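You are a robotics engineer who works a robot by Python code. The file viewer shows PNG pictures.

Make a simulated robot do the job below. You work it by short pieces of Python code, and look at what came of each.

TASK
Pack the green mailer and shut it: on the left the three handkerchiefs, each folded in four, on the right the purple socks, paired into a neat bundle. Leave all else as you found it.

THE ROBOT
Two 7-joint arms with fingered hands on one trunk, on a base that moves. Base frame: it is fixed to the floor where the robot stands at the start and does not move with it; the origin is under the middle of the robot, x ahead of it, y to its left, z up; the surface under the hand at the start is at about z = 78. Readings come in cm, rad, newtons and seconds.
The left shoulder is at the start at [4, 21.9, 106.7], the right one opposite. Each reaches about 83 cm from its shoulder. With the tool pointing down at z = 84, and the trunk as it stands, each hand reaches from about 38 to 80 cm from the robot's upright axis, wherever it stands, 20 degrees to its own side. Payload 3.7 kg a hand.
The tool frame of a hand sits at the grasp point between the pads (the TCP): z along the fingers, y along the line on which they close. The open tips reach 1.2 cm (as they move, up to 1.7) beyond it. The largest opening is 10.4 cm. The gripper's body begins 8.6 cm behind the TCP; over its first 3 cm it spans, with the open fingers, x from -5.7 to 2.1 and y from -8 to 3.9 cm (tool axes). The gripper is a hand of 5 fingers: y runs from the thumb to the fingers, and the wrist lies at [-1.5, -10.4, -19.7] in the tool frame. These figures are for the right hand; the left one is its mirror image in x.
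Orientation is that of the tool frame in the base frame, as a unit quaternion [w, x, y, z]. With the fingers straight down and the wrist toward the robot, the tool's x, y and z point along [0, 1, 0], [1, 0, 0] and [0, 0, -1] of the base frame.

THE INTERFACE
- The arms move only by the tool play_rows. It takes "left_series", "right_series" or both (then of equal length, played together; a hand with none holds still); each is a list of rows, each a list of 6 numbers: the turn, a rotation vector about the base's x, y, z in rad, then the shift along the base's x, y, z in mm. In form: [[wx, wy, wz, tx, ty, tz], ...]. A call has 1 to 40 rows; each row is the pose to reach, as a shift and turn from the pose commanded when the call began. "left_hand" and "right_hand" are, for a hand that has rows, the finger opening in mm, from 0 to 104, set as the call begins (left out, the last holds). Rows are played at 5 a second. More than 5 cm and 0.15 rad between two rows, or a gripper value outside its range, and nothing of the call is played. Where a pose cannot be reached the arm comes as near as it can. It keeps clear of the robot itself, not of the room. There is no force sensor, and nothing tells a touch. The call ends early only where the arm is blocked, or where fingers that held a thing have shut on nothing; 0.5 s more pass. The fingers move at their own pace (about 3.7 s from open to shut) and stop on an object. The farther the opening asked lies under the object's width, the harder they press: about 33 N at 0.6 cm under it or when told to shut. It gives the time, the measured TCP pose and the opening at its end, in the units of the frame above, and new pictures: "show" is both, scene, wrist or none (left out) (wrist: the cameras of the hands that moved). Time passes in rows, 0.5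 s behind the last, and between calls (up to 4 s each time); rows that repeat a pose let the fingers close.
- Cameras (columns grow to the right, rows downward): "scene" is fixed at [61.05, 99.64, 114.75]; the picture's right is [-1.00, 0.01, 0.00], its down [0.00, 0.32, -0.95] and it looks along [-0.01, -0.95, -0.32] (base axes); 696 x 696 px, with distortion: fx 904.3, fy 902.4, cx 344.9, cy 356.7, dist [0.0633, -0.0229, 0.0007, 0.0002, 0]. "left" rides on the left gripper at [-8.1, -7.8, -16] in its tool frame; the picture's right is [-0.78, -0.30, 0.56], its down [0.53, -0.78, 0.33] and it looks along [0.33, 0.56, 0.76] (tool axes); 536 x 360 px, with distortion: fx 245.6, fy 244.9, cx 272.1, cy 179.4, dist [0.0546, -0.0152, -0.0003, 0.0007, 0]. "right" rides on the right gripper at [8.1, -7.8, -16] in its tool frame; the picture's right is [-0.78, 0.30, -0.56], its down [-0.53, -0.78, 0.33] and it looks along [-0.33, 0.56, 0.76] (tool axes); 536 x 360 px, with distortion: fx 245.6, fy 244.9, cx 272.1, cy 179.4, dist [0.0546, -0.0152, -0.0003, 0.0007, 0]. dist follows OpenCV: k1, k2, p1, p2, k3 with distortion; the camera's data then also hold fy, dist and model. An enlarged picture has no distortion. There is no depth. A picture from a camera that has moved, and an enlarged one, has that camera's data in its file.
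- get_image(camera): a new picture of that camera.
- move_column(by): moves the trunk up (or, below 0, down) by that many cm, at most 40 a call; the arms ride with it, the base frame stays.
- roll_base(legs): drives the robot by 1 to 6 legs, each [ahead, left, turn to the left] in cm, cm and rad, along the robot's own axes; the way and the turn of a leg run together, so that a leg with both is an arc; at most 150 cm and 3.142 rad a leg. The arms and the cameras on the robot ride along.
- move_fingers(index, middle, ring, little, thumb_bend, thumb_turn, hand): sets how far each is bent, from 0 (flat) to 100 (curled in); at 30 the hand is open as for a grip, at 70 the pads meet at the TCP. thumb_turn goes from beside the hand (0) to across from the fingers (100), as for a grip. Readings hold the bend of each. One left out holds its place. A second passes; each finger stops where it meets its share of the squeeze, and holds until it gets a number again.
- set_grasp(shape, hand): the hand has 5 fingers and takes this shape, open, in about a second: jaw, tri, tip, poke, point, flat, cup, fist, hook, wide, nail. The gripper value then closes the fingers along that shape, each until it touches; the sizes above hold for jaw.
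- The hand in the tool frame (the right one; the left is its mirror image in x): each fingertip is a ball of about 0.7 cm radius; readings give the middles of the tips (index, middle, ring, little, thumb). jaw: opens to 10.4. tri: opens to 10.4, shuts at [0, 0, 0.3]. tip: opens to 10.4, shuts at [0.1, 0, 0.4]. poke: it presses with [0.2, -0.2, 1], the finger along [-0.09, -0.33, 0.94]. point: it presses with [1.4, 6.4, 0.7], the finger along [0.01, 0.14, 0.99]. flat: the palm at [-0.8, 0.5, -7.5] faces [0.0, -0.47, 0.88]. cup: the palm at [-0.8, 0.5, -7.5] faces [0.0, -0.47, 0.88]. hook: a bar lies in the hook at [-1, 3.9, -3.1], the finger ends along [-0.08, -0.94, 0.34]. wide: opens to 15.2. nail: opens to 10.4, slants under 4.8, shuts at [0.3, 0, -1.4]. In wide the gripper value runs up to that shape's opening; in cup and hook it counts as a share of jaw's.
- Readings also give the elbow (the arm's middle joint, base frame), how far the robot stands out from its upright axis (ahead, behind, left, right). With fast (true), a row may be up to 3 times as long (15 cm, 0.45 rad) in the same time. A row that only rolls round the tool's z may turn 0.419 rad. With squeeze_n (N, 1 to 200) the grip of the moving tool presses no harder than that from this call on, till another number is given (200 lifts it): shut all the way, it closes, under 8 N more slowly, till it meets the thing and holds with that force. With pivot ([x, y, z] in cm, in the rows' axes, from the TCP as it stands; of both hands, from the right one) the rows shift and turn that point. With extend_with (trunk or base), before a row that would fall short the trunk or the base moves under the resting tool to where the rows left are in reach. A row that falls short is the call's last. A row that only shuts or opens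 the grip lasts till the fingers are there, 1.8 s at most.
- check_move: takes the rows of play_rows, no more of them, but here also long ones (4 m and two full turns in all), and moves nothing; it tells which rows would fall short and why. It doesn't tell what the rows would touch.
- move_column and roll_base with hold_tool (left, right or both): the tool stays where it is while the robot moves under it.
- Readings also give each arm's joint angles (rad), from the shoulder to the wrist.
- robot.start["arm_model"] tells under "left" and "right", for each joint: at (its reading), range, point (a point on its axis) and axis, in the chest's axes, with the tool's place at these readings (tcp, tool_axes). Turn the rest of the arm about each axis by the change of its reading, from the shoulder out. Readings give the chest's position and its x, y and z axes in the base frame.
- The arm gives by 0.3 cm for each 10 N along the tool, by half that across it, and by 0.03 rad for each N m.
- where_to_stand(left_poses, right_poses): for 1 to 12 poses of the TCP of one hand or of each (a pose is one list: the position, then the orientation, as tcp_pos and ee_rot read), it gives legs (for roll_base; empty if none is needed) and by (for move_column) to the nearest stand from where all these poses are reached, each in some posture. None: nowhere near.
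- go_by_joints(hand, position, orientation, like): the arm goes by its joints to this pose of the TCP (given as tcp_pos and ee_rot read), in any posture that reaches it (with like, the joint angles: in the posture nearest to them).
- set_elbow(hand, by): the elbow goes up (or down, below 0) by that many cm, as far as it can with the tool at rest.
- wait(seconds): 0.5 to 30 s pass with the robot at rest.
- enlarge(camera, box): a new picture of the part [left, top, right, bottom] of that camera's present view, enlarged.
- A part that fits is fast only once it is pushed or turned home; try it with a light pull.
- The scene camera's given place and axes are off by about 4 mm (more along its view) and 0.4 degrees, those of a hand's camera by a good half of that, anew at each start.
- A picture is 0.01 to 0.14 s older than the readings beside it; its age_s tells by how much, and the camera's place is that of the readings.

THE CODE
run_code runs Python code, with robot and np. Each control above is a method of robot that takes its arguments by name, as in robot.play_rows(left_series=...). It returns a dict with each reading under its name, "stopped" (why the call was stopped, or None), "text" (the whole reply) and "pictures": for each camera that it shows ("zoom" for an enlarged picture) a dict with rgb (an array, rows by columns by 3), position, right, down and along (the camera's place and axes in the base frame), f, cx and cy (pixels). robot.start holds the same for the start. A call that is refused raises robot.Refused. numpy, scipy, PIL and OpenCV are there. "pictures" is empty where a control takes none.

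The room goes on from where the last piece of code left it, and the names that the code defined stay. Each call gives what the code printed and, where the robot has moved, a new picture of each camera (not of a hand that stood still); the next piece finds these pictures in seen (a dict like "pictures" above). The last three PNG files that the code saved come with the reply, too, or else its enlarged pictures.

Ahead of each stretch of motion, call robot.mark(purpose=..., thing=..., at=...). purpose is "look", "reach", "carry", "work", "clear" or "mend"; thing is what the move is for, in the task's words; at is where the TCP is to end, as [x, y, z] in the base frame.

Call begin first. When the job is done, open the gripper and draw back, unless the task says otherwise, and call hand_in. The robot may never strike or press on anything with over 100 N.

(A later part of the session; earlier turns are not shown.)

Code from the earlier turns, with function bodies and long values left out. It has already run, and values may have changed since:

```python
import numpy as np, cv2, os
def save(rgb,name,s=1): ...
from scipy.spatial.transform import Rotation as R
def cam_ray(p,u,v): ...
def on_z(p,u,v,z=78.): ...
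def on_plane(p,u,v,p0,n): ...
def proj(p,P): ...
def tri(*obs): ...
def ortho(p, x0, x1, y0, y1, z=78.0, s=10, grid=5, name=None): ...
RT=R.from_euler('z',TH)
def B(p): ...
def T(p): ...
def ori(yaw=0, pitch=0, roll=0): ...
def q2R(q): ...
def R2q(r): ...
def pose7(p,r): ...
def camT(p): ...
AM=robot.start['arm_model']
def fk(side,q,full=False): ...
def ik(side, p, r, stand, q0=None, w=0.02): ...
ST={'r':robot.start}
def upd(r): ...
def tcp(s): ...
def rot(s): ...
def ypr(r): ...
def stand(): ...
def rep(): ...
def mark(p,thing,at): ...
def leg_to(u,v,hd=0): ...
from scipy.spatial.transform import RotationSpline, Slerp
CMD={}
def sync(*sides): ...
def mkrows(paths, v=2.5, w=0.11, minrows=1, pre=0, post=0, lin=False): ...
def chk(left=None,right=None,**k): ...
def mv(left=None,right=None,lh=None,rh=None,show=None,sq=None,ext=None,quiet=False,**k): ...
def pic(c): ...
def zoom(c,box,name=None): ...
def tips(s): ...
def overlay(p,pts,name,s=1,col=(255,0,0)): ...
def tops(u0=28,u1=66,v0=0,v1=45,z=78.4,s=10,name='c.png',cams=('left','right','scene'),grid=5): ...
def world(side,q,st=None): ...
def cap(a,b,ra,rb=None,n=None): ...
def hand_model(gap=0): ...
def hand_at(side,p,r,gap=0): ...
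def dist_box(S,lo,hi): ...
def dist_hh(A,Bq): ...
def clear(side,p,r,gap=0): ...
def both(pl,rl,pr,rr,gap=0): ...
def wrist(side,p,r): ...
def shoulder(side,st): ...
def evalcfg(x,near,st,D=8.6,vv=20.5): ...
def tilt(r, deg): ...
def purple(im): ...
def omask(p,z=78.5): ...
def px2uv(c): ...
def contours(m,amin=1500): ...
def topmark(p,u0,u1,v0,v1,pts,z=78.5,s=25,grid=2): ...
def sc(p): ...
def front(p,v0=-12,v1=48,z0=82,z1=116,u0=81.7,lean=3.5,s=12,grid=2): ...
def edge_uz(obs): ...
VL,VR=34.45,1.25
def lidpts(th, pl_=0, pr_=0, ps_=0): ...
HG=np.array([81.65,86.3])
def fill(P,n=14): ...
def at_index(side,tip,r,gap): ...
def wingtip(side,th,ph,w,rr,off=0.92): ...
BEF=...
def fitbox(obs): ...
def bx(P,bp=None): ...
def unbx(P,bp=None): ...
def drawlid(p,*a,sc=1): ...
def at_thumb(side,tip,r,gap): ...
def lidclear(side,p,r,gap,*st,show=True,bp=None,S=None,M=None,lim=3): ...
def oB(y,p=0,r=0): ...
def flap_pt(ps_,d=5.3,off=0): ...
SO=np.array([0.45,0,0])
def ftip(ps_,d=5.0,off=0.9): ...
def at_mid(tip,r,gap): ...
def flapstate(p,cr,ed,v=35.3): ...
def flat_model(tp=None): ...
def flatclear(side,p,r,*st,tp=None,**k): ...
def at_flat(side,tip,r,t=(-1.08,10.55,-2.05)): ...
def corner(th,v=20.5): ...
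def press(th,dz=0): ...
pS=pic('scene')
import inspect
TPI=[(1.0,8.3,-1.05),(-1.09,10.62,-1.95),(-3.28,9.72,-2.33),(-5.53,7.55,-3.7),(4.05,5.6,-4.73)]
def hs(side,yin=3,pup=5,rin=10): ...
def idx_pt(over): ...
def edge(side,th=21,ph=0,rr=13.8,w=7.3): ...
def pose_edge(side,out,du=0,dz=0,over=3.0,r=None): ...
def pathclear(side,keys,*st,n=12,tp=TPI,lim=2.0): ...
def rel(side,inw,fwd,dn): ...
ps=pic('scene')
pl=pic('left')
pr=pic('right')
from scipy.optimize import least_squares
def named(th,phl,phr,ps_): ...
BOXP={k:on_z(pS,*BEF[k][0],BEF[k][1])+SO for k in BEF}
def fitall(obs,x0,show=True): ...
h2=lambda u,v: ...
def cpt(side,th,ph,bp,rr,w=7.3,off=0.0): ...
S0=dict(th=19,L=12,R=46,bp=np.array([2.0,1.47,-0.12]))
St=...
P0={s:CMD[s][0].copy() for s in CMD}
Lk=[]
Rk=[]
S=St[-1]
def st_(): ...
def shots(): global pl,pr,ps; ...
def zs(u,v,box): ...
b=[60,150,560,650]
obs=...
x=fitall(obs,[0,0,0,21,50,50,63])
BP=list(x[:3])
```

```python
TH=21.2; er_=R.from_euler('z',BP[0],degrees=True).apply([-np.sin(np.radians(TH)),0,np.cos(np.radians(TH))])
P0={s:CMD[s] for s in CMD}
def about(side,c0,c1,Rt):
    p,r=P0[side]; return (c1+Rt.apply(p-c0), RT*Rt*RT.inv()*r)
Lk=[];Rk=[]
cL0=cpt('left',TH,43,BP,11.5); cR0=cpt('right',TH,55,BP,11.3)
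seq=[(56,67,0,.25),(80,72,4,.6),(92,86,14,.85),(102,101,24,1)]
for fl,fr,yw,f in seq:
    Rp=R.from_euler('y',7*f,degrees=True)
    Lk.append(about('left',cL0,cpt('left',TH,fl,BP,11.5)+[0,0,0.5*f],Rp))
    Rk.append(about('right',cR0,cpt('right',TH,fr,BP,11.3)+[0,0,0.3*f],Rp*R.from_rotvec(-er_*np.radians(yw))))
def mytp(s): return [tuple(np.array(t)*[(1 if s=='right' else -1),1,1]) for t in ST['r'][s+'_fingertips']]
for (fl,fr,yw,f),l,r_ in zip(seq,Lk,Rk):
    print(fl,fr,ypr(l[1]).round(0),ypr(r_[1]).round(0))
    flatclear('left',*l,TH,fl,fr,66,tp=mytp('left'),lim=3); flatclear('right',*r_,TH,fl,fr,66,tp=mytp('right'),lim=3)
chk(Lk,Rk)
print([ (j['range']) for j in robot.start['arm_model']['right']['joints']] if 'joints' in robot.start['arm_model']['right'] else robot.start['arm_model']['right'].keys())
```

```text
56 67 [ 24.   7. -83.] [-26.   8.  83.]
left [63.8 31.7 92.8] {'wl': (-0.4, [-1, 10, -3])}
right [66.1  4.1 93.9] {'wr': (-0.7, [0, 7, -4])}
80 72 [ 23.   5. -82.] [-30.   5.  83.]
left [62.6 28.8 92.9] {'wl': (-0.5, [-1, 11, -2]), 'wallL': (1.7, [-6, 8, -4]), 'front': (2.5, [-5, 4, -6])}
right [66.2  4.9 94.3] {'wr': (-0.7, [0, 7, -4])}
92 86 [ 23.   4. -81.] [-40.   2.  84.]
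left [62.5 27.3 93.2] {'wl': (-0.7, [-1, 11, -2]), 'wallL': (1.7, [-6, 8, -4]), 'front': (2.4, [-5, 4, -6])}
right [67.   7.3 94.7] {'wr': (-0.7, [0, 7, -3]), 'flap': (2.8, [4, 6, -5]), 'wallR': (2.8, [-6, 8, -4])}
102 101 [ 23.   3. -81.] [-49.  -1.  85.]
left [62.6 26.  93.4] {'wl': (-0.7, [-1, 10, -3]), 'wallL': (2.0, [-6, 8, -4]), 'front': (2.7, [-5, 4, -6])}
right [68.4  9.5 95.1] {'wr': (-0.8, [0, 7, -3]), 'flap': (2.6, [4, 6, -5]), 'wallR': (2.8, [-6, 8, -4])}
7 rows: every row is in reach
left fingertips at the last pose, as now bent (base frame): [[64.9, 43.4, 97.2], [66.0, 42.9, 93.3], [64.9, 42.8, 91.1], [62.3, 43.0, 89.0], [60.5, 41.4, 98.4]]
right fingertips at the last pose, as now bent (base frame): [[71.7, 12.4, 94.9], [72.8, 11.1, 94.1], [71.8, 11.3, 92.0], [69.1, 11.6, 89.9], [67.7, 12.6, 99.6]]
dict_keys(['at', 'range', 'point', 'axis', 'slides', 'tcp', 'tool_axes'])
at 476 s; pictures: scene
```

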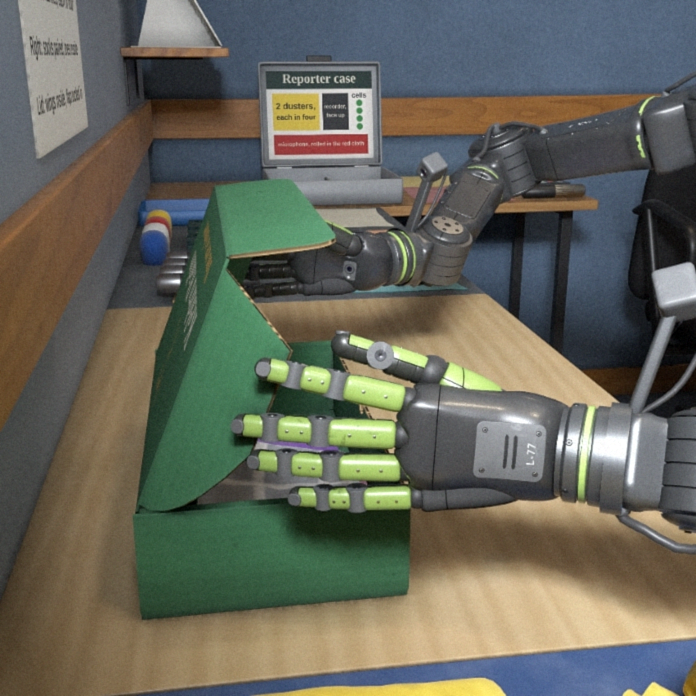

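```python
print(np.round(AM['right']['range'],2).tolist())
def lidP(side,th,rr,w,n,bp=None):
    t=np.radians(th); er=np.array([-np.sin(t),0,np.cos(t)]); en=np.array([-np.cos(t),0,-np.sin(t)]); sg=1 if side=='left' else -1
    return bx(np.array([HG[0],VL if side=='left' else VR,HG[1]])+rr*er+w*en+n*np.array([0,sg,0.]),bp)
def corner(side,th,al=15,lag=0,rr=13.3,w=1.85,n=-0.2,roll=0,bp=None):
    s=1 if side=='right' else -1; bp=BP if bp is None else bp
    r=RT*R.from_euler('z',bp[0],degrees=True)*R.from_euler('y',-(th-lag),degrees=True)*R.from_euler('x',-roll*s,degrees=True)*R.from_euler('z',al*s,degrees=True)*RT.inv()*ori(0,0,90*s)
    return lidP(side,th,rr,w,n,bp),r
for s in('left','right'):
  for al in (8,15):
    q=ST['r'][s+'_joint angles']
    for th,lag in((21,10),(40,15),(62,25)):
        p,r=corner(s,th,al,lag); q,e,el=ik(s,p,r,stand(),q); print(s,al,th,p.round(1),'e',round(e,2),q.round(2),el.round(0),'wrist',(p+(RT.inv()*r).apply([1.5*(1 if s=='left' else -1),-10.4,-19.7])).round(0))
print({k:v for k,v in ST['r'].items() if 'out' in k or 'stand' in k or 'chest' in k})
```

```text
[[-1.15, 2.97], [-0.4, 2.57], [-2.57, 2.57], [0.03, 2.51], [-2.86, 2.86], [-2.01, 2.01], [-3.0, 3.0]]
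left 8 21 [74.1 33.8 98.1] e 25.33 [-1.1   0.74 -2.16  1.5   2.81  1.96  2.74] [56.  4. 97.] wrist [67. 55. 95.]
left 8 40 [70.6 33.8 95.3] e 26.21 [-1.1   0.66 -2.04  1.37  2.81  1.96  2.41] [55.  6. 96.] wrist [64. 55. 91.]
left 8 62 [68.  33.8 90.9] e 10.76 [-1.1  -0.07 -0.87  0.08  2.81  1.96  2.35] [40. 22. 92.] wrist [63. 55. 85.]
left 15 21 [74.1 33.8 98.1] e 26.25 [-1.1   0.71 -2.16  1.42  2.81  1.96  2.65] [56.  5. 97.] wrist [69. 56. 96.]
left 15 40 [70.6 33.8 95.3] e 26.56 [-1.1   0.62 -2.04  1.26  2.81  1.96  2.31] [55.  7. 96.] wrist [67. 56. 92.]
left 15 62 [68.  33.8 90.9] e 12.76 [-1.1  -0.07 -0.92  0.08  2.81  1.96  2.32] [40. 22. 92.] wrist [65. 55. 87.]
right 8 21 [74.3  1.  98.1] e 31.8 [-0.81 -0.35 -1.57  1.45  0.8  -0.81  0.13] [14. 33. 87.] wrist [ 67. -20.  95.]
right 8 40 [70.8  1.  95.3] e 29.99 [-0.59 -0.35 -1.57  1.42  1.15 -0.81 -0.09] [11. 29. 83.] wrist [ 65. -20.  91.]
right 8 62 [68.2  1.  90.9] e 28.67 [-0.4  -0.35 -1.57  1.36  1.43 -0.83 -0.35] [ 9. 26. 81.] wrist [ 63. -20.  85.]
right 15 21 [74.3  1.  98.1] e 33.44 [-0.79 -0.35 -1.57  1.45  0.84 -0.86  0.14] [14. 33. 87.] wrist [ 70. -21.  96.]
right 15 40 [70.8  1.  95.3] e 31.62 [-0.57 -0.35 -1.57  1.43  1.15 -0.86 -0.09] [11. 29. 83.] wrist [ 67. -21.  92.]
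right 15 62 [68.2  1.  90.9] e 30.2 [-0.39 -0.35 -1.57  1.38  1.4  -0.87 -0.35] [ 8. 25. 80.] wrist [ 65. -21.  87.]
{"left joints allow a turn about the tool's z of": [0.0, -0.349], "right joints allow a turn about the tool's z of": [0.349, -4.887], 'stands out': [65.0, 39.0, 58.0, 54.0], 'chest position': [9.27, 15.17, 107.31], 'chest axes': [[0.9902, 0.1399, -0.001], [-0.1399, 0.9902, -0.0007], [0.0009, 0.0008, 1.0]]}
at 476 s; pictures: none, as the robot has not moved
```

```python
for s in('left','right'):
    q=np.array(ST['r'][s+'_joint angles']); print(q, fk(s,q)[0].round(1), ik(s,tcp(s),rot(s),stand(),q)[1])
print(stand())
```

```text
[ 0.522  1.175 -0.845  1.979  2.196  0.232  0.33 ] [ 53.1  19.8 -14.2] 1.9692392556009768
[ 1.204  0.991 -1.609  2.002  2.478  0.628  0.197] [ 55.4 -10.6 -13. ] 18.603263167112235
(np.float64(11.501739748631005), np.float64(13.973420581760275), np.float64(-1206.6491165455136), 107.31)
at 476 s; pictures: none, as the robot has not moved
```

```python
TH=RT.as_rotvec()[2]; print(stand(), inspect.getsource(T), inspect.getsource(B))
for s in('left','right'):
  for al in (8,15):
    q=ST['r'][s+'_joint angles']
    for th,lag in((21,10),(40,20),(62,35)):
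        p,r=corner(s,th,al,lag); q,e,el=ik(s,p,r,stand(),q); print(s,al,th,p.round(1),'e',round(e,2),q.round(2),el.round(0),'wrist',(p+(RT.inv()*r).apply([1.5*(1 if s=='left' else -1),-10.4,-19.7])).round(0))
```

```text
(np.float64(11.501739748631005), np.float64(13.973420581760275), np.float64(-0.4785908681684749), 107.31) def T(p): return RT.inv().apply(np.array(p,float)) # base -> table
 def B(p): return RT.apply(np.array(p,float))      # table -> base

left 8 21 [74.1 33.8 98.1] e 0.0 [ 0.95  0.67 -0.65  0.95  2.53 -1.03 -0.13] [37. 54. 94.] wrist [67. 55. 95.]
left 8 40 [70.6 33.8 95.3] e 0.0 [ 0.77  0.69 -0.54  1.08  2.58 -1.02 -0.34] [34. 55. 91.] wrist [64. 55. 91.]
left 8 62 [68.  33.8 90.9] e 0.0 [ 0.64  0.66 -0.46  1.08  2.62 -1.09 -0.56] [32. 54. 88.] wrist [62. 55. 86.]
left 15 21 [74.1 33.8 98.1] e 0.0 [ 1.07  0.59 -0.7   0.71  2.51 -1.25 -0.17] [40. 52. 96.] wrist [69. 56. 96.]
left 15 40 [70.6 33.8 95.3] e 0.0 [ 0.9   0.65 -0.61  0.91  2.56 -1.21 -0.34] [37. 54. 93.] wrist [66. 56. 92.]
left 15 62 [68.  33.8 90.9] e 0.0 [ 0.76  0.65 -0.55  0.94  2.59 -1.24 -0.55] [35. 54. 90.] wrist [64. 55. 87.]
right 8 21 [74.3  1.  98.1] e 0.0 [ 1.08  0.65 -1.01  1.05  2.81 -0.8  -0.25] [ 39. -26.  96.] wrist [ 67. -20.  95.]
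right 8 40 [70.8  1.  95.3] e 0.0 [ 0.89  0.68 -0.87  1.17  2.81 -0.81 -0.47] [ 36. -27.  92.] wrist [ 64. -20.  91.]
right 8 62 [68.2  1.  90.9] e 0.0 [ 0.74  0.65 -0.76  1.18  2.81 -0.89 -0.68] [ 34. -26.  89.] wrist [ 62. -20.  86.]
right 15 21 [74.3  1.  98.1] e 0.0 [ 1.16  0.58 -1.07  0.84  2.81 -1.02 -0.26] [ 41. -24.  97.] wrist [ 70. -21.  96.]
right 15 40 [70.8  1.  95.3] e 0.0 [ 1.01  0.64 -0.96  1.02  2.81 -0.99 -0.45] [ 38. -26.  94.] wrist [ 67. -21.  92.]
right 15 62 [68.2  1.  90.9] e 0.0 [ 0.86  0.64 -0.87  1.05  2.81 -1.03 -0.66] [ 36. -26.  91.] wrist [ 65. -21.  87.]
at 476 s; pictures: none, as the robot has not moved
```

```python
mark('work','both wings of the mailer lid',Lk[-1][0])
mv(left=Lk,right=Rk,v=0.9,w=0.07)
st_(); shots(); z=zoom('scene',[60,150,560,650],'z.png')
```

```text
t 479.1 stopped None stand [ 11.5  14.   -0.5 107.3]
left [62.55 26.19 93.5 ] ypr [ 23.6   2.8 -80.7] gap 3.52 elbow [28. 63. 98.] q [ 0.89  1.14 -1.25  2.16  2.77  0.5  -0.11]
right [68.3   9.54 95.12] ypr [-49.4  -0.9  84.7] gap 4.66 elbow [ 41. -24.  98.] q [ 1.21  0.58 -1.56  2.03  2.86  1.38 -0.02]
left [[70.6, 33.6, 97.5], [71.6, 32.8, 93.3], [70.5, 32.8, 91.1], [68.0, 33.4, 89.0], [65.9, 32.0, 98.4]] [0.0, 0.0, 0.0, 0.0, 70.0, 0.0] err [-0.06  0.15  0.07] [ 0.09 -0.1   0.23]
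right [[72.4, 0.2, 95.1], [73.5, -0.0, 93.7], [72.5, 0.4, 91.9], [69.9, 1.1, 89.8], [68.7, 2.4, 99.5]] [0.0, 0.0, 0.0, 0.0, 70.0, 0.0] err [-0.05  0.01  0.  ] [-0.12  0.29 -0.13]
at 479 s; pictures: scene, right, left, h.png, z.png
```

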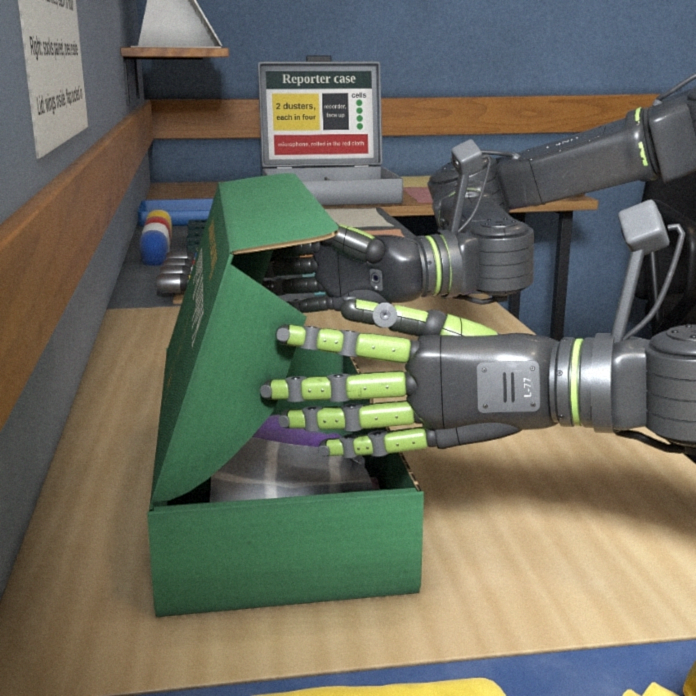

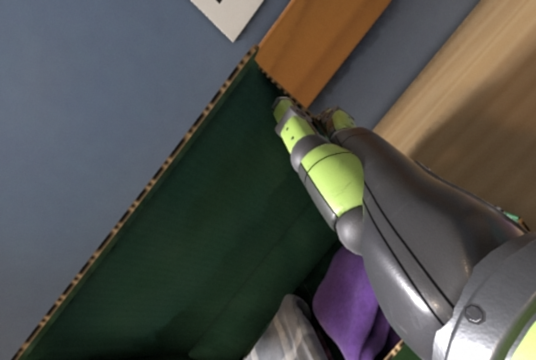

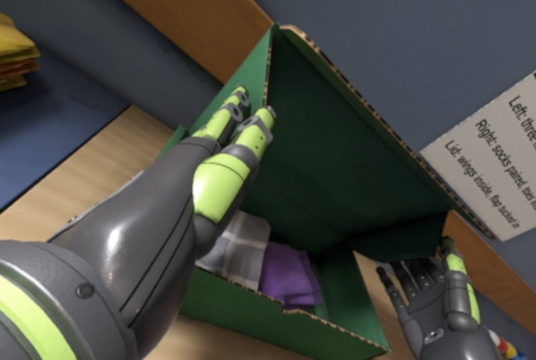

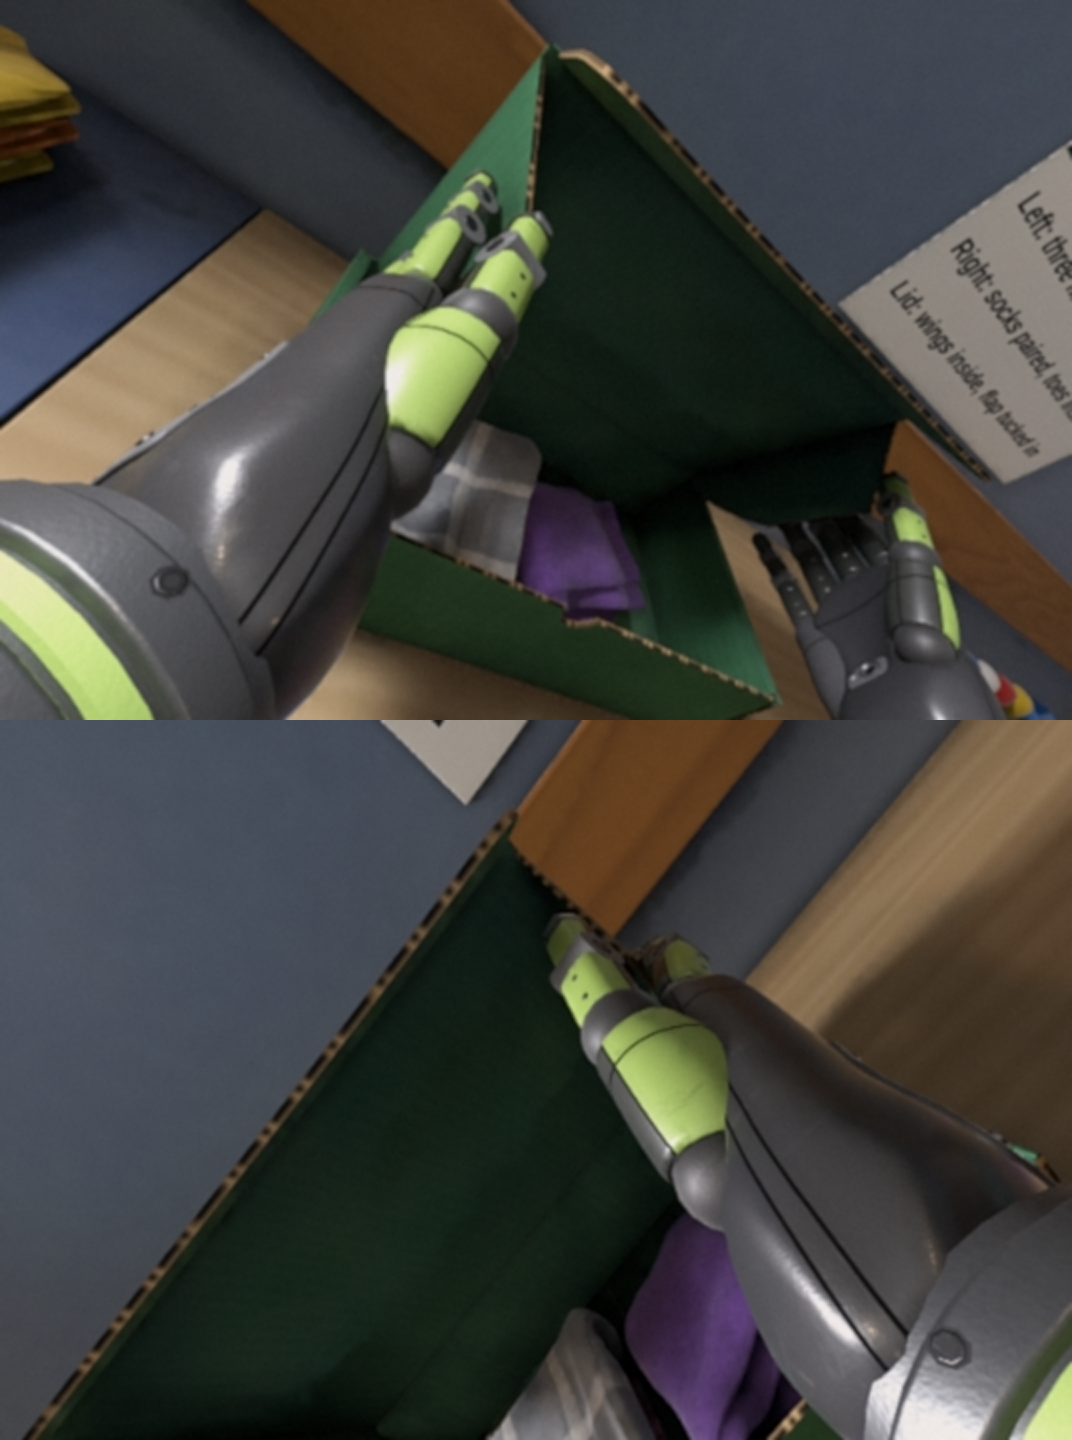

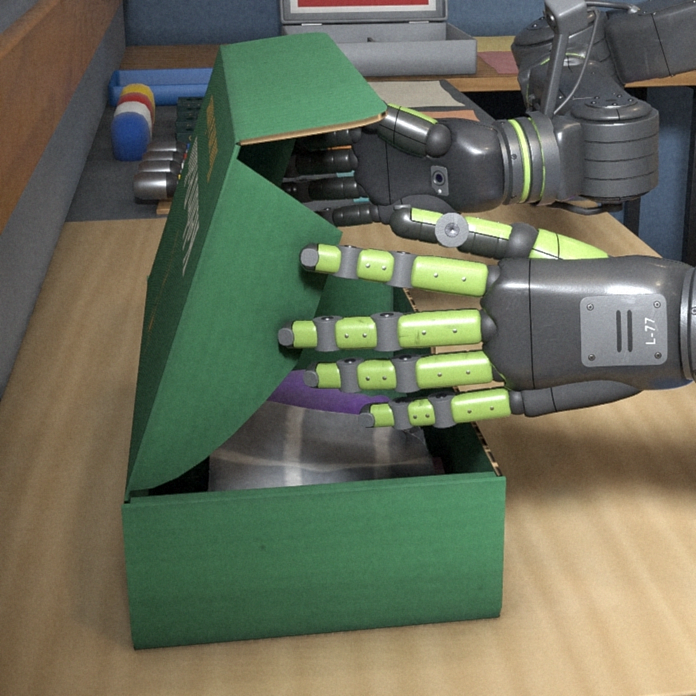

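```python
b=[60,150,560,650]
obs=[(ps,'FLb',zs(500,616,b)),(ps,'BLb',zs(134,649,b)),(ps,'BLt',zs(122,503,b)),(ps,'FLt',zs(506,476,b)),(ps,'BRt',zs(147,277,b)),(ps,'cL',zs(238,145,b)),(ps,'cR',zs(221,45,b)),(ps,'wL',zs(341,233,b)),(ps,'fL',zs(380,119,b)),
 (pl,'cL',h2(552,45)),(pl,'wL',h2(530,208)),(pl,'wR',h2(872,512)),(pl,'wRt',h2(895,424)),(pl,'FRt',h2(778,700))]
x=fitall(obs,[0,0,0,21,100,95,63]); BP=list(x[:3])
def rwo(s,th,ph):
    t=np.radians(th); er=np.array([-np.sin(t),0,np.cos(t)]); en=np.array([-np.cos(t),0,-np.sin(t)]); sg=1 if s=='left' else -1
    ev=np.array([0,sg,0.]); f_=np.radians(ph); d=ev*np.cos(f_)+en*np.sin(f_); nn=ev*np.sin(f_)-en*np.cos(f_)
    Q=unbx(tips(s))-[HG[0],VL if s=='left' else VR,HG[1]]
    print(s,'r,w,off',np.c_[Q@er,Q@d,Q@nn].round(1).tolist(), 'edge',edge(s,th,ph).round(1))
rwo('left',x[3],x[4]); rwo('right',x[3],x[5])
save(np.vstack([drawlid(pl,*x[3:],sc=2),drawlid(pr,*x[3:],sc=2)]),'h.png')
```

```text
BP [-0.02 -2.04 -0.13] theta 18.8 phiL 115.0 phiR 104.7 psi 65.4
[('FLb', 0.11), ('BLb', 0.23), ('BLt', 0.14), ('FLt', 0.26), ('BRt', 0.34), ('cL', 0.23), ('cR', 0.54), ('wL', 0.62), ('fL', 0.39), ('cL', 0.25), ('wL', 0.59), ('wR', 0.02), ('wRt', 0.19), ('FRt', 0.46)]
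left r,w,off [[13.5, 4.7, 1.4], [9.2, 5.5, 0.8], [7.5, 7.0, 1.6], [6.3, 9.6, 3.4], [15.9, 9.2, 1.7]] edge [68.9 31.2 97.2]
right r,w,off [[10.7, 3.6, 1.9], [9.0, 3.0, 2.0], [7.6, 4.6, 2.0], [6.5, 7.8, 2.0], [16.0, 6.2, 0.3]] edge [68.5  3.  97.1]
at 479 s; pictures: h.png
```

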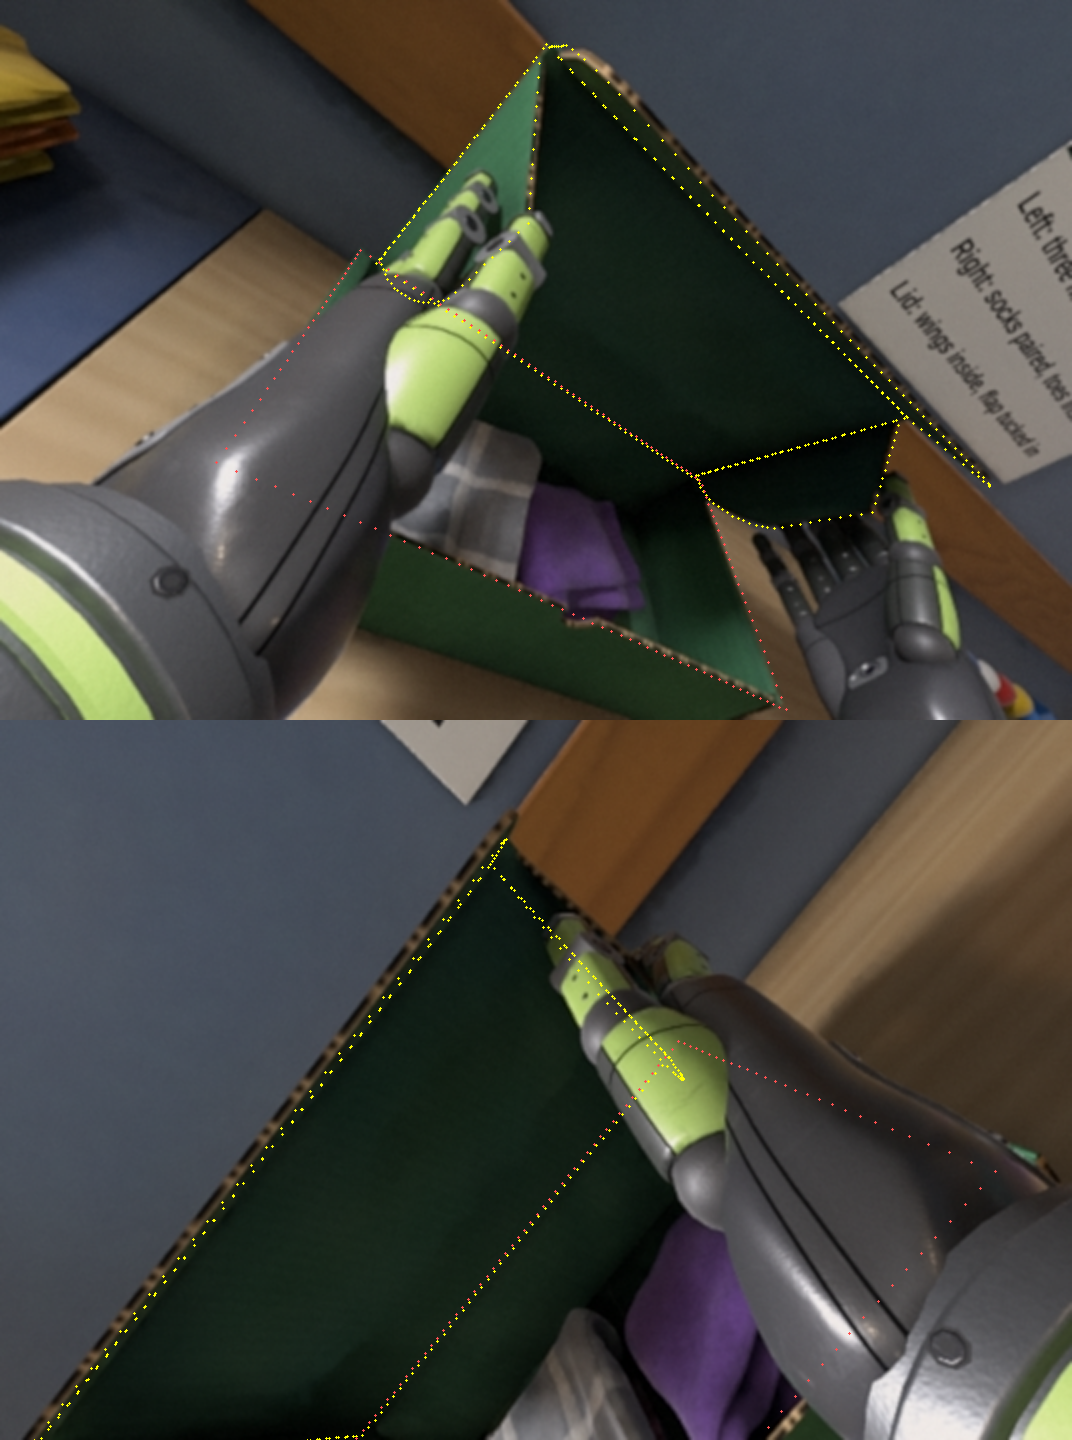

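```python
th0=19.5
def sl(a,b_,f): return Slerp([0,1],R.concatenate([a,b_]))(f)
K={}
for s,sg,k1,k2 in(('left',1,(72.4,39.4,93.8),(77.5,41.8,97.0)),('right',-1,(74.6,-4.3,94.2),(78.5,-6.6,97.2))):
    p3,r3=corner(s,th0,al=5,lag=3,rr=13.3,w=1.2,n=7.0)
    r1=sl(CMD[s][1],r3,0.25 if s=='left' else 0.38); r2=sl(CMD[s][1],r3,0.62 if s=='left' else 0.7)
    K[s]=[(at_flat(s,k1,r1),r1),(at_flat(s,k2,r2),r2),(p3,r3)]
    print(s,[(p.round(1).tolist(),ypr(r).round(0).tolist()) for p,r in K[s]])
chk(K['left'],K['right'],v=1.6,w=0.09)
out,_=mkrows(K,v=1.6,w=0.09)
for s in K:
    for i,row in enumerate(np.array(out[s+'_series'])):
        p=CMD[s][0]+T(row[3:]/10); r=R.from_rotvec(row[:3])*CMD[s][1]
        o=flatclear(s,p,r,th0,55,49,66,tp=mytp(s),show=False); ks=sorted(o,key=lambda k:o[k][0])[:2]
        print(s,i,(p+(RT.inv()*r).apply([1.09*(1 if s=='left' else -1),10.6,-2])).round(1),[(k,o[k][0]) for k in ks])
```

```text
left [([62.8, 34.4, 93.6], [16.0, 6.0, -83.0]), ([67.2, 38.7, 96.0], [6.0, 11.0, -86.0]), ([74.0, 41.3, 98.4], [-5.0, 16.0, -89.0])]
right [([66.3, 2.6, 94.2], [-29.0, 5.0, 88.0]), ([68.6, -2.5, 96.2], [-11.0, 11.0, 89.0]), ([74.0, -5.9, 98.4], [5.0, 16.0, 89.0])]
16 rows: every row is in reach
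left fingertips at the last pose, as now bent (base frame): [[76.0, 56.4, 104.2], [77.6, 54.8, 100.6], [77.2, 55.0, 98.1], [75.6, 56.1, 95.4], [71.1, 56.7, 104.0]]
right fingertips at the last pose, as now bent (base frame): [[83.9, 4.5, 101.3], [84.9, 5.7, 100.3], [84.7, 5.1, 98.2], [83.5, 3.5, 95.5], [79.2, 1.7, 104.1]]
left 0 [71.6 32.9 93.2] [('wallL', 1.9), ('wl', 2.0)]
left 1 [71.7 34.3 93.3] [('wl', 0.8), ('wallL', 1.9)]
left 2 [71.9 35.6 93.4] [('wl', -0.4), ('wallL', 2.2)]
left 3 [72.  36.9 93.5] [('wl', -0.8), ('wallL', 3.0)]
left 4 [72.2 38.2 93.6] [('wl', -0.5), ('wallL', 4.1)]
left 5 [72.5 39.4 93.8] [('wl', 0.6), ('wallL', 5.2)]
left 6 [73.2 40.2 94.3] [('wl', 1.7), ('panel', 6.2)]
left 7 [74.4 40.8 95.1] [('wl', 2.8), ('panel', 6.2)]
left 8 [75.6 41.3 95.9] [('wl', 3.8), ('panel', 6.4)]
left 9 [77.  41.6 96.7] [('wl', 4.8), ('panel', 6.9)]
left 10 [78.3 41.9 97.4] [('wl', 5.7), ('panel', 7.3)]
left 11 [79.7 42.1 98.1] [('rail', 6.5), ('wl', 6.7)]
left 12 [81.1 42.3 98.8] [('rail', 5.1), ('wall', 6.7)]
left 13 [82.5 42.4 99.5] [('rail', 3.7), ('wall', 5.3)]
left 14 [ 83.9  42.4 100.1] [('rail', 2.3), ('wall', 3.9)]
left 15 [ 84.6  42.4 100.4] [('rail', 1.6), ('wall', 3.2)]
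right 0 [73.6 -0.3 94. ] [('wr', 0.1), ('wallR', 2.6)]
right 1 [73.6 -1.1 93.8] [('wr', -0.5), ('wallR', 2.4)]
right 2 [73.7 -2.  93.8] [('wr', -0.7), ('wallR', 2.6)]
right 3 [73.9 -2.8 93.8] [('wr', -0.8), ('wallR', 3.2)]
right 4 [74.2 -3.6 94. ] [('wr', -0.7), ('wallR', 3.9)]
right 5 [74.7 -4.3 94.2] [('wr', 0.2), ('wallR', 4.8)]
right 6 [75.4 -5.1 94.7] [('wr', 1.0), ('panel', 5.7)]
right 7 [76.3 -5.7 95.4] [('wr', 2.0), ('panel', 6.1)]
right 8 [77.2 -6.1 96.1] [('wr', 2.9), ('panel', 6.6)]
right 9 [78.1 -6.4 96.9] [('wr', 3.8), ('panel', 7.2)]
right 10 [79.1 -6.7 97.6] [('wr', 4.8), ('rail', 7.2)]
right 11 [80.2 -6.9 98.3] [('wr', 5.8), ('rail', 6.1)]
right 12 [81.5 -7.  98.9] [('rail', 4.9), ('wall', 6.5)]
right 13 [82.7 -7.  99.5] [('rail', 3.6), ('wall', 5.2)]
right 14 [ 84.   -7.  100.1] [('rail', 2.3), ('wall', 3.9)]
right 15 [ 84.6  -7.  100.4] [('rail', 1.6), ('wall', 3.2)]
at 479 s; pictures: scene
```

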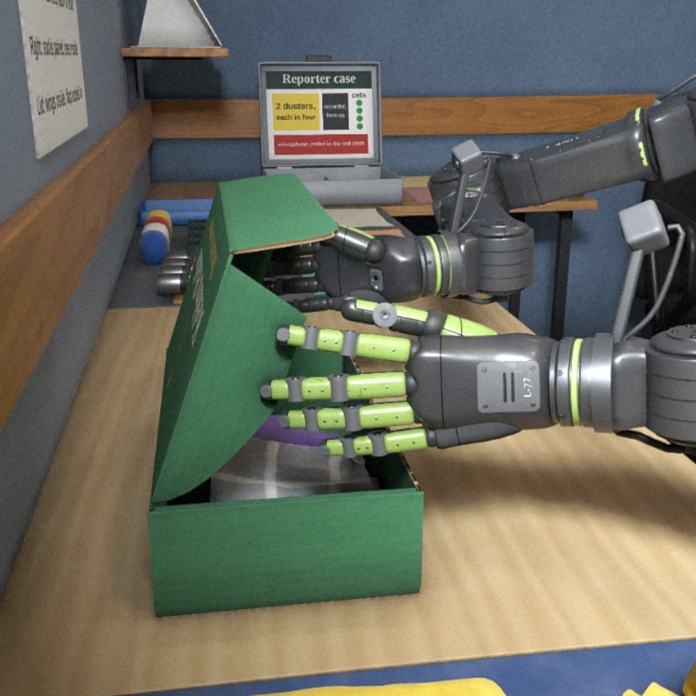

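```python
mark('reach','both corners of the mailer lid',K['left'][-1][0])
mv(left=K['left'],right=K['right'],v=1.8,w=0.10)
try:
    upd(robot.set_grasp(shape='jaw',hand='both'))
except Exception as e:
    print('refused',e)
    upd(robot.set_grasp(shape='jaw',hand='left')); upd(robot.set_grasp(shape='jaw',hand='right'))
rep(); st_(); shots(); z=zoom('scene',[60,150,560,650],'z.png')
```

```text
t 482.6 stopped None stand [ 11.5  14.   -0.5 107.2]
left [74.   41.33 98.51] ypr [ -5.2  16.5 -88.6] gap 3.52 elbow [38. 53. 93.] q [ 0.94  0.61 -0.27  0.75  2.28 -1.29 -0.18]
right [74.07 -5.82 98.5 ] ypr [ 5.3 16.5 88.3] gap 4.58 elbow [ 38. -30. 105.] q [ 1.48  0.79 -1.87  1.01  0.6   0.96  2.34]
refused no such shape or hand
t 484.5 stopped None stand [ 11.5  14.   -0.5 107.2]
left [74.02 41.37 98.49] ypr [ -5.1  16.4 -88.6] gap 9.56 elbow [38. 53. 93.] q [ 0.93  0.61 -0.27  0.75  2.28 -1.29 -0.18]
right [74.08 -5.8  98.5 ] ypr [ 5.2 16.5 88.4] gap 10.0 elbow [ 38. -30. 105.] q [ 1.48  0.79 -1.87  1.01  0.61  0.96  2.34]
left [[79.5, 40.6, 100.6], [79.9, 40.5, 99.2], [80.6, 40.9, 97.4], [80.5, 42.8, 96.1], [68.3, 41.7, 96.8]] [30.0, 30.0, 30.0, 33.0, 35.0, 97.0] err [-0.03  0.05  0.05] [-0.1   0.06  0.09]
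right [[79.7, -5.1, 100.8], [80.3, -4.9, 99.2], [81.3, -5.5, 97.8], [81.3, -7.4, 95.9], [68.7, -5.9, 97.7]] [29.0, 28.0, 26.0, 25.0, 32.0, 90.0] err [0.05 0.08 0.06] [-0.15 -0.06 -0.04]
at 488 s; pictures: scene, right, left, h.png, z.png
```

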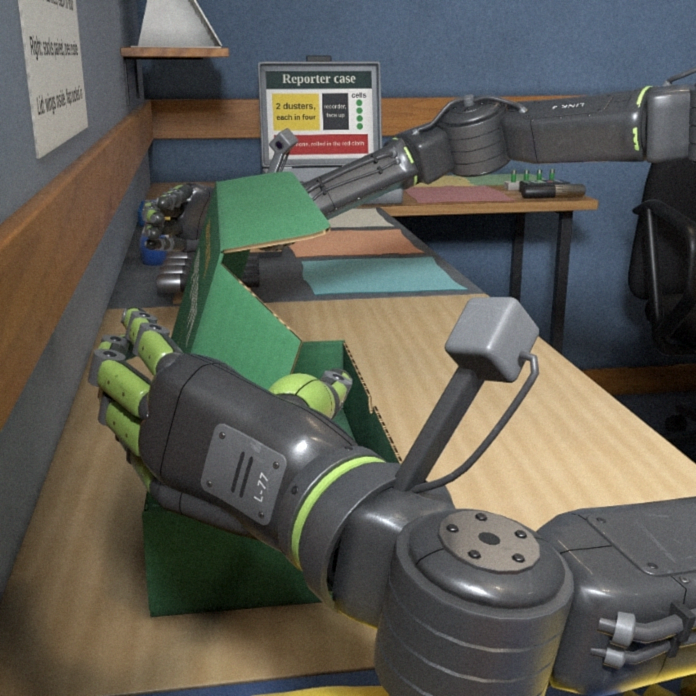

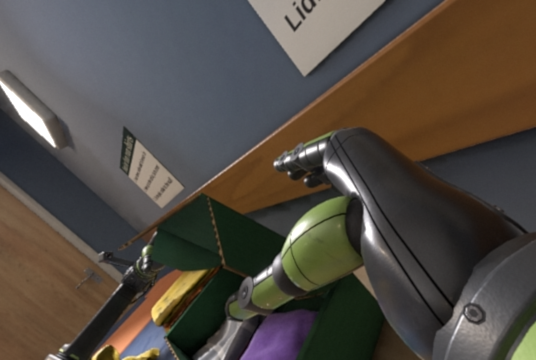

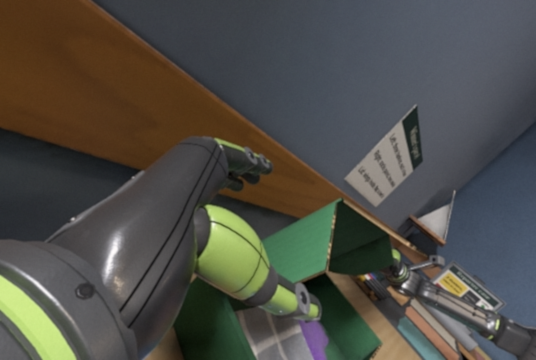

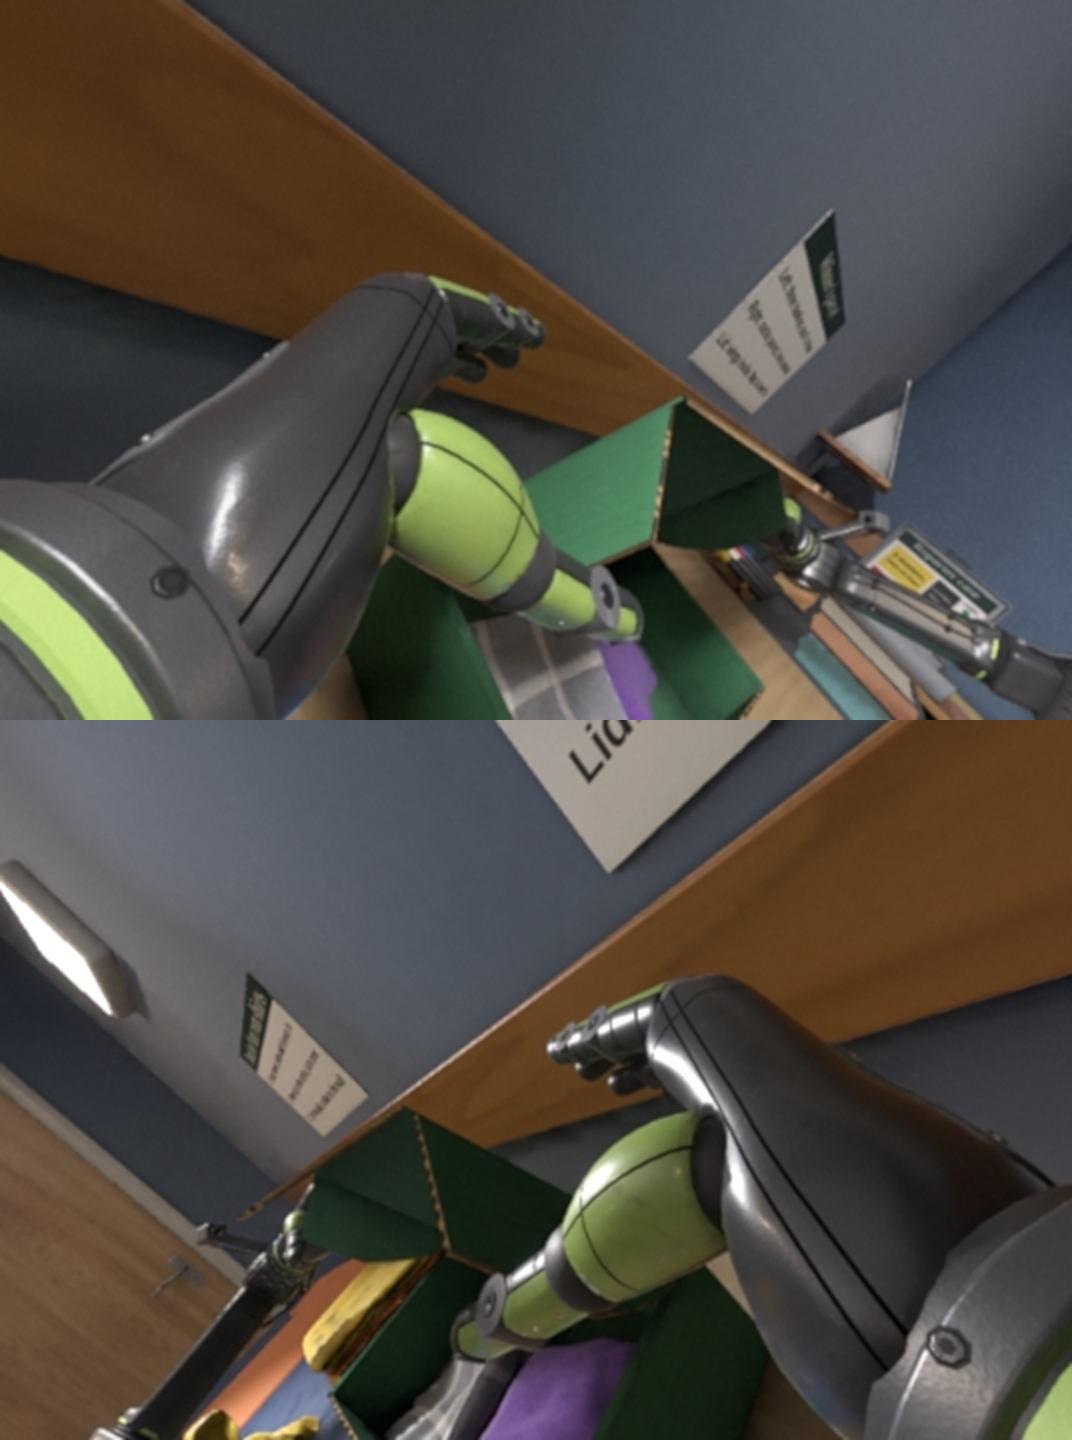

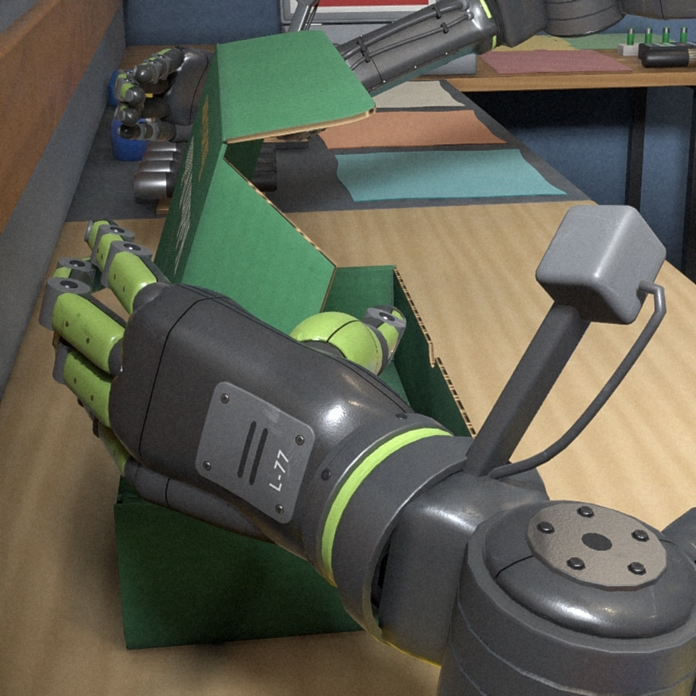

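```python
b=[60,150,560,650]
obs=[(ps,'BLb',zs(126,649,b)),(ps,'FRt',zs(396,266,b)),(ps,'cL',zs(224,141,b)),(ps,'cR',zs(217,45,b)),(ps,'wL',zs(336,266,b)),(ps,'fL',zs(370,110,b)),
 (pl,'cL',h2(684,397)),(pl,'wL',h2(655,541)),(pl,'FRt',h2(762,690)),(pr,'cR',h2(406,388)),(pr,'wR',h2(446,532)),(pr,'FLt',h2(333,678))]
x=fitall(obs,[0,-2,0,19,55,50,63]); BP=list(x[:3])
print('wL tri',tri((ps,*zs(336,266,b)),(pl,*h2(655,541))),'cL tri',tri((ps,*zs(224,141,b)),(pl,*h2(684,397))),'cR tri',tri((ps,*zs(217,45,b)),(pr,*h2(406,388))))
N=named(*x[3:]); print({k:bx(N[k]).round(1).tolist() for k in('cL','cR','wL','wR')})
save(np.vstack([drawlid(pl,*x[3:],sc=2),drawlid(pr,*x[3:],sc=2)]),'h.png')
upd(robot.get_image(camera='scene')); print(ST['r']['left_fingertips'],ST['r']['right_fingertips'])
```

```text
BP [-0.81 -1.81 -0.44] theta 18.4 phiL 54.9 phiR 45.4 psi 63.1
[('BLb', 0.43), ('FRt', 0.22), ('cL', 0.24), ('cR', 0.41), ('wL', 0.18), ('fL', 0.12), ('cL', 0.15), ('wL', 0.19), ('FRt', 0.36), ('cR', 0.61), ('wR', 0.23), ('FLt', 0.76)]
wL tri (array([69.54, 38.69, 98.55]), [0.04, 0.04]) cL tri (array([ 73.97,  34.89, 103.18]), [0.09, 0.09]) cR tri (array([ 73.58,  -1.05, 103.04]), [0.51, 0.51])
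{'cL': [74.5, 34.0, 103.0], 'cR': [74.0, 0.8, 103.0], 'wL': [69.8, 38.2, 98.4], 'wR': [70.0, -4.3, 98.6]}
[[-0.52, 5.87, 0.3], [0.98, 5.86, 0.41], [2.85, 6.0, -0.03], [4.13, 5.37, -1.85], [-0.02, -5.92, 0.16]] [[0.62, 6.08, 0.16], [-1.08, 6.24, 0.41], [-2.74, 6.69, -0.26], [-4.53, 6.06, -2.09], [0.74, -5.37, 0.32]]
at 490 s; pictures: h.png
```

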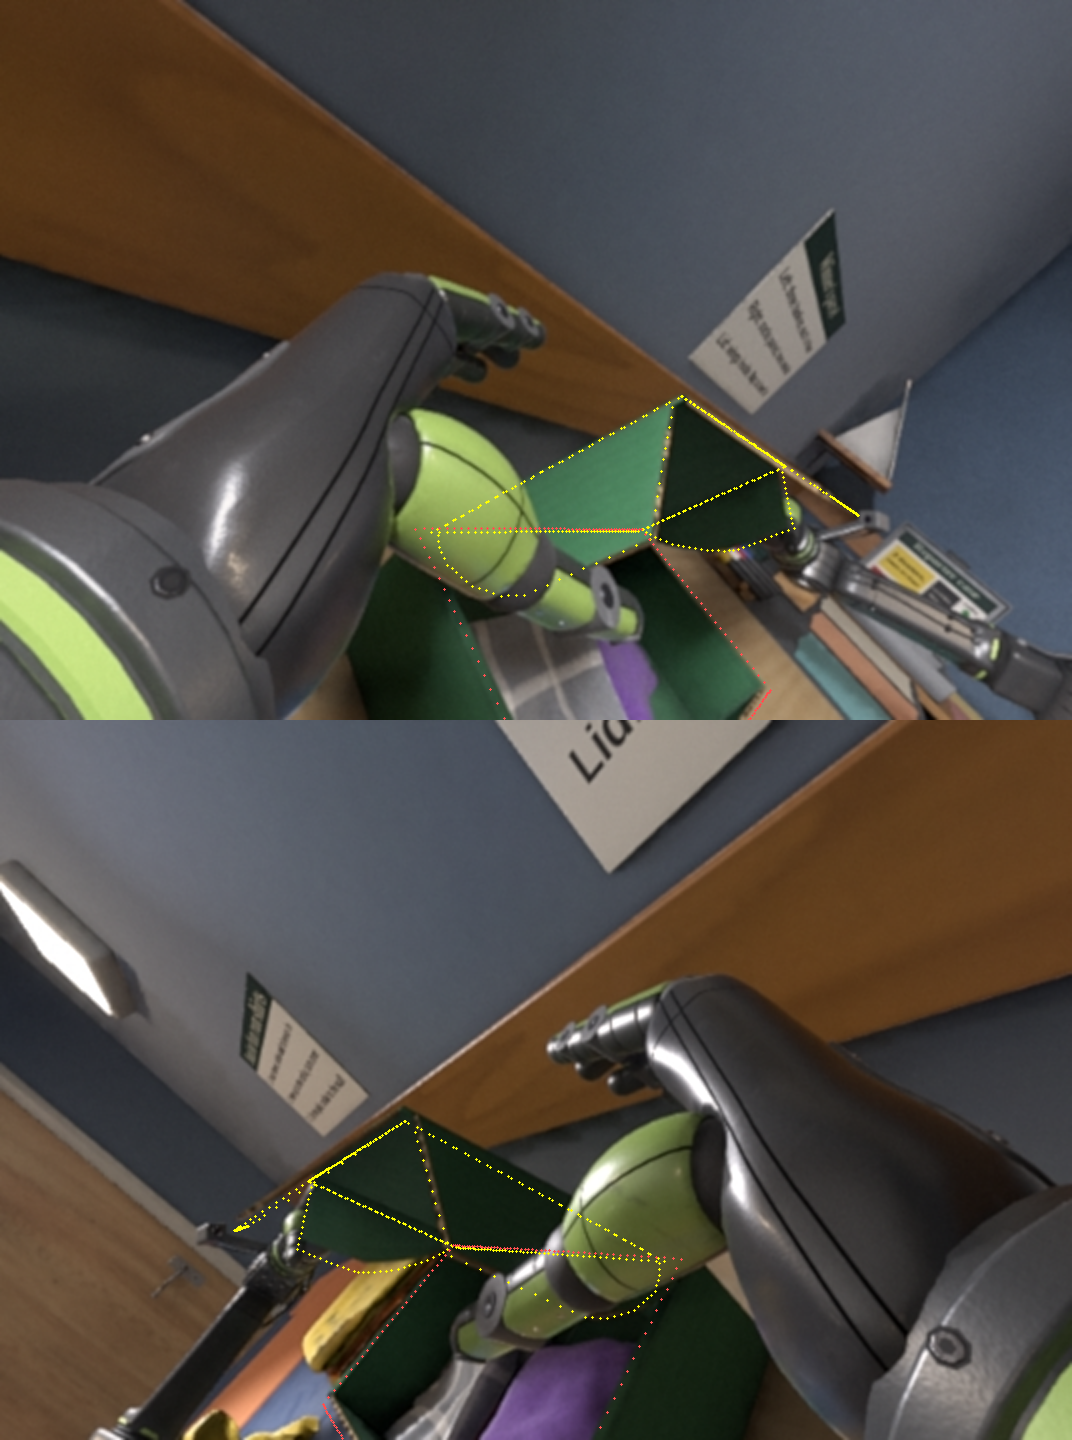

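```python
GAP={'left':4.9,'right':5.5}
def cornerT(side,th,w,n,al,rr=13.6,lag=0,bp=None,gap=None):
    g=GAP[side] if gap is None else gap
    P,r=corner(side,th,al=al,lag=lag,rr=rr,w=w,n=n,bp=bp)
    return P-(RT.inv()*r).apply([0,-0.75-g/2,0.3]),r
th0=18.6
KK={'left':[(3.7,6.2,13,1.5),(3.75,3.8,16,0),(4.7,2.0,17,0),(5.05,-0.3,17,0)],'right':[(3.3,6.7,13,1.5),(3.4,4.6,16,0),(5.0,2.5,17,0),(5.65,-0.15,17,0)]}
K={s:[cornerT(s,th0,w,n,al,lag=lg) for w,n,al,lg in KK[s]] for s in KK}
for s in K:
    for (p,r),ph in zip(K[s],(50,50,75,101)):
        lidclear(s,p,r,GAP[s],th0,ph if ph>50 else 55,ph if ph>50 else 46,63,lim=2.5)
K1={s:K[s][:1] for s in K}
o1,ps1=mkrows(K1,minrows=9)
C_=dict(CMD)
for s in K: CMD[s]=ps1[s]
o2,ps2=mkrows({s:K[s][1:] for s in K},v=1.0)
CMD.update(C_)
def chain(side,rowsA,poseA,rowsB):
    out=[list(r) for r in rowsA]
    for row in rowsB:
        r=R.from_rotvec(row[:3])*poseA[1]; p=poseA[0]+T(np.array(row[3:])/10)
        out.append(list(map(float,np.r_[(r*CMD[side][1].inv()).as_rotvec(),10*B(p-CMD[side][0])])))
    return out
rows={s+'_series':chain(s,o1[s+'_series'],ps1[s],o2[s+'_series']) for s in K}
print(len(rows['left_series']),robot.check_move(**rows)['text'][:200])
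mark('work','both wings of the mailer lid',K['left'][-1][0])
r=upd(robot.play_rows(**rows,left_hand=GAP['left']*10,right_hand=GAP['right']*10,squeeze_n=200))
for s in K: CMD[s]=ps2[s]
rep(); st_(); shots(); z=zoom('scene',[60,150,560,650],'z.png')
```

```text
left [75.4 39.7 98.9] {'wl': (2.0, [0, -3, 0])}
left [75.2 37.2 99. ] {'panel': (2.1, [1, 3, 0]), 'wl': (0.0, [0, -3, 0])}
left [74.3 35.3 98.7] {'panel': (0.3, [1, 3, 0]), 'wl': (-0.2, [0, -3, 0])}
left [73.9 33.  98.6] {'panel': (-0.1, [-1, 3, 0]), 'wl': (-0.2, [0, -3, 0])}
right [75.4 -5.5 99.2] {'wr': (1.6, [0, -4, 0])}
right [75.3 -3.2 99.2] {'wr': (0.0, [0, -4, 0])}
right [73.8 -1.  98.7] {'panel': (0.6, [1, 3, 0]), 'wr': (0.2, [0, -4, 0])}
right [73.2  1.7 98.5] {'panel': (-0.1, [-1, 3, 0]), 'wr': (0.0, [0, -4, 0])}
19 left hand would fall short: row 9, 10, 11, 12, 13 (row 9: the arm is stretched; short by 0.4 cm and 0.017 rad; another posture of the arm reaches the last pose; with extend_with the robot looks for a 
t 494.3 stopped None stand [ 11.5  14.   -0.5 107.4]
left [75.09 40.02 98.95] ypr [-12.9  16.6 -86.6] gap 4.82 elbow [ 44.  49. 102.] q [ 1.32  0.48 -0.58  0.1   2.38 -1.59 -0.42]
right [75.45 -5.37 99.23] ypr [12.6 16.5 86.2] gap 5.48 elbow [ 42. -26. 104.] q [ 1.48  0.63 -1.91  0.69  0.53  1.19  2.49]
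left [[77.7, 39.0, 100.4], [78.2, 38.9, 98.7], [78.9, 39.3, 97.1], [79.8, 40.4, 96.0], [72.1, 40.4, 98.0]] [51.0, 52.0, 51.0, 51.0, 51.0, 100.0] err [1.17 7.   0.37] [-1.69  1.73  5.11]
right [[78.4, -4.4, 100.7], [79.0, -4.2, 99.1], [79.5, -4.7, 97.5], [80.3, -5.9, 96.3], [72.2, -5.8, 98.2]] [49.0, 49.0, 49.0, 49.0, 48.0, 100.0] err [ 2.27 -7.03  0.75] [ 1.37  1.66 -3.97]
at 494 s; pictures: scene, right, left, h.png, z.png
```

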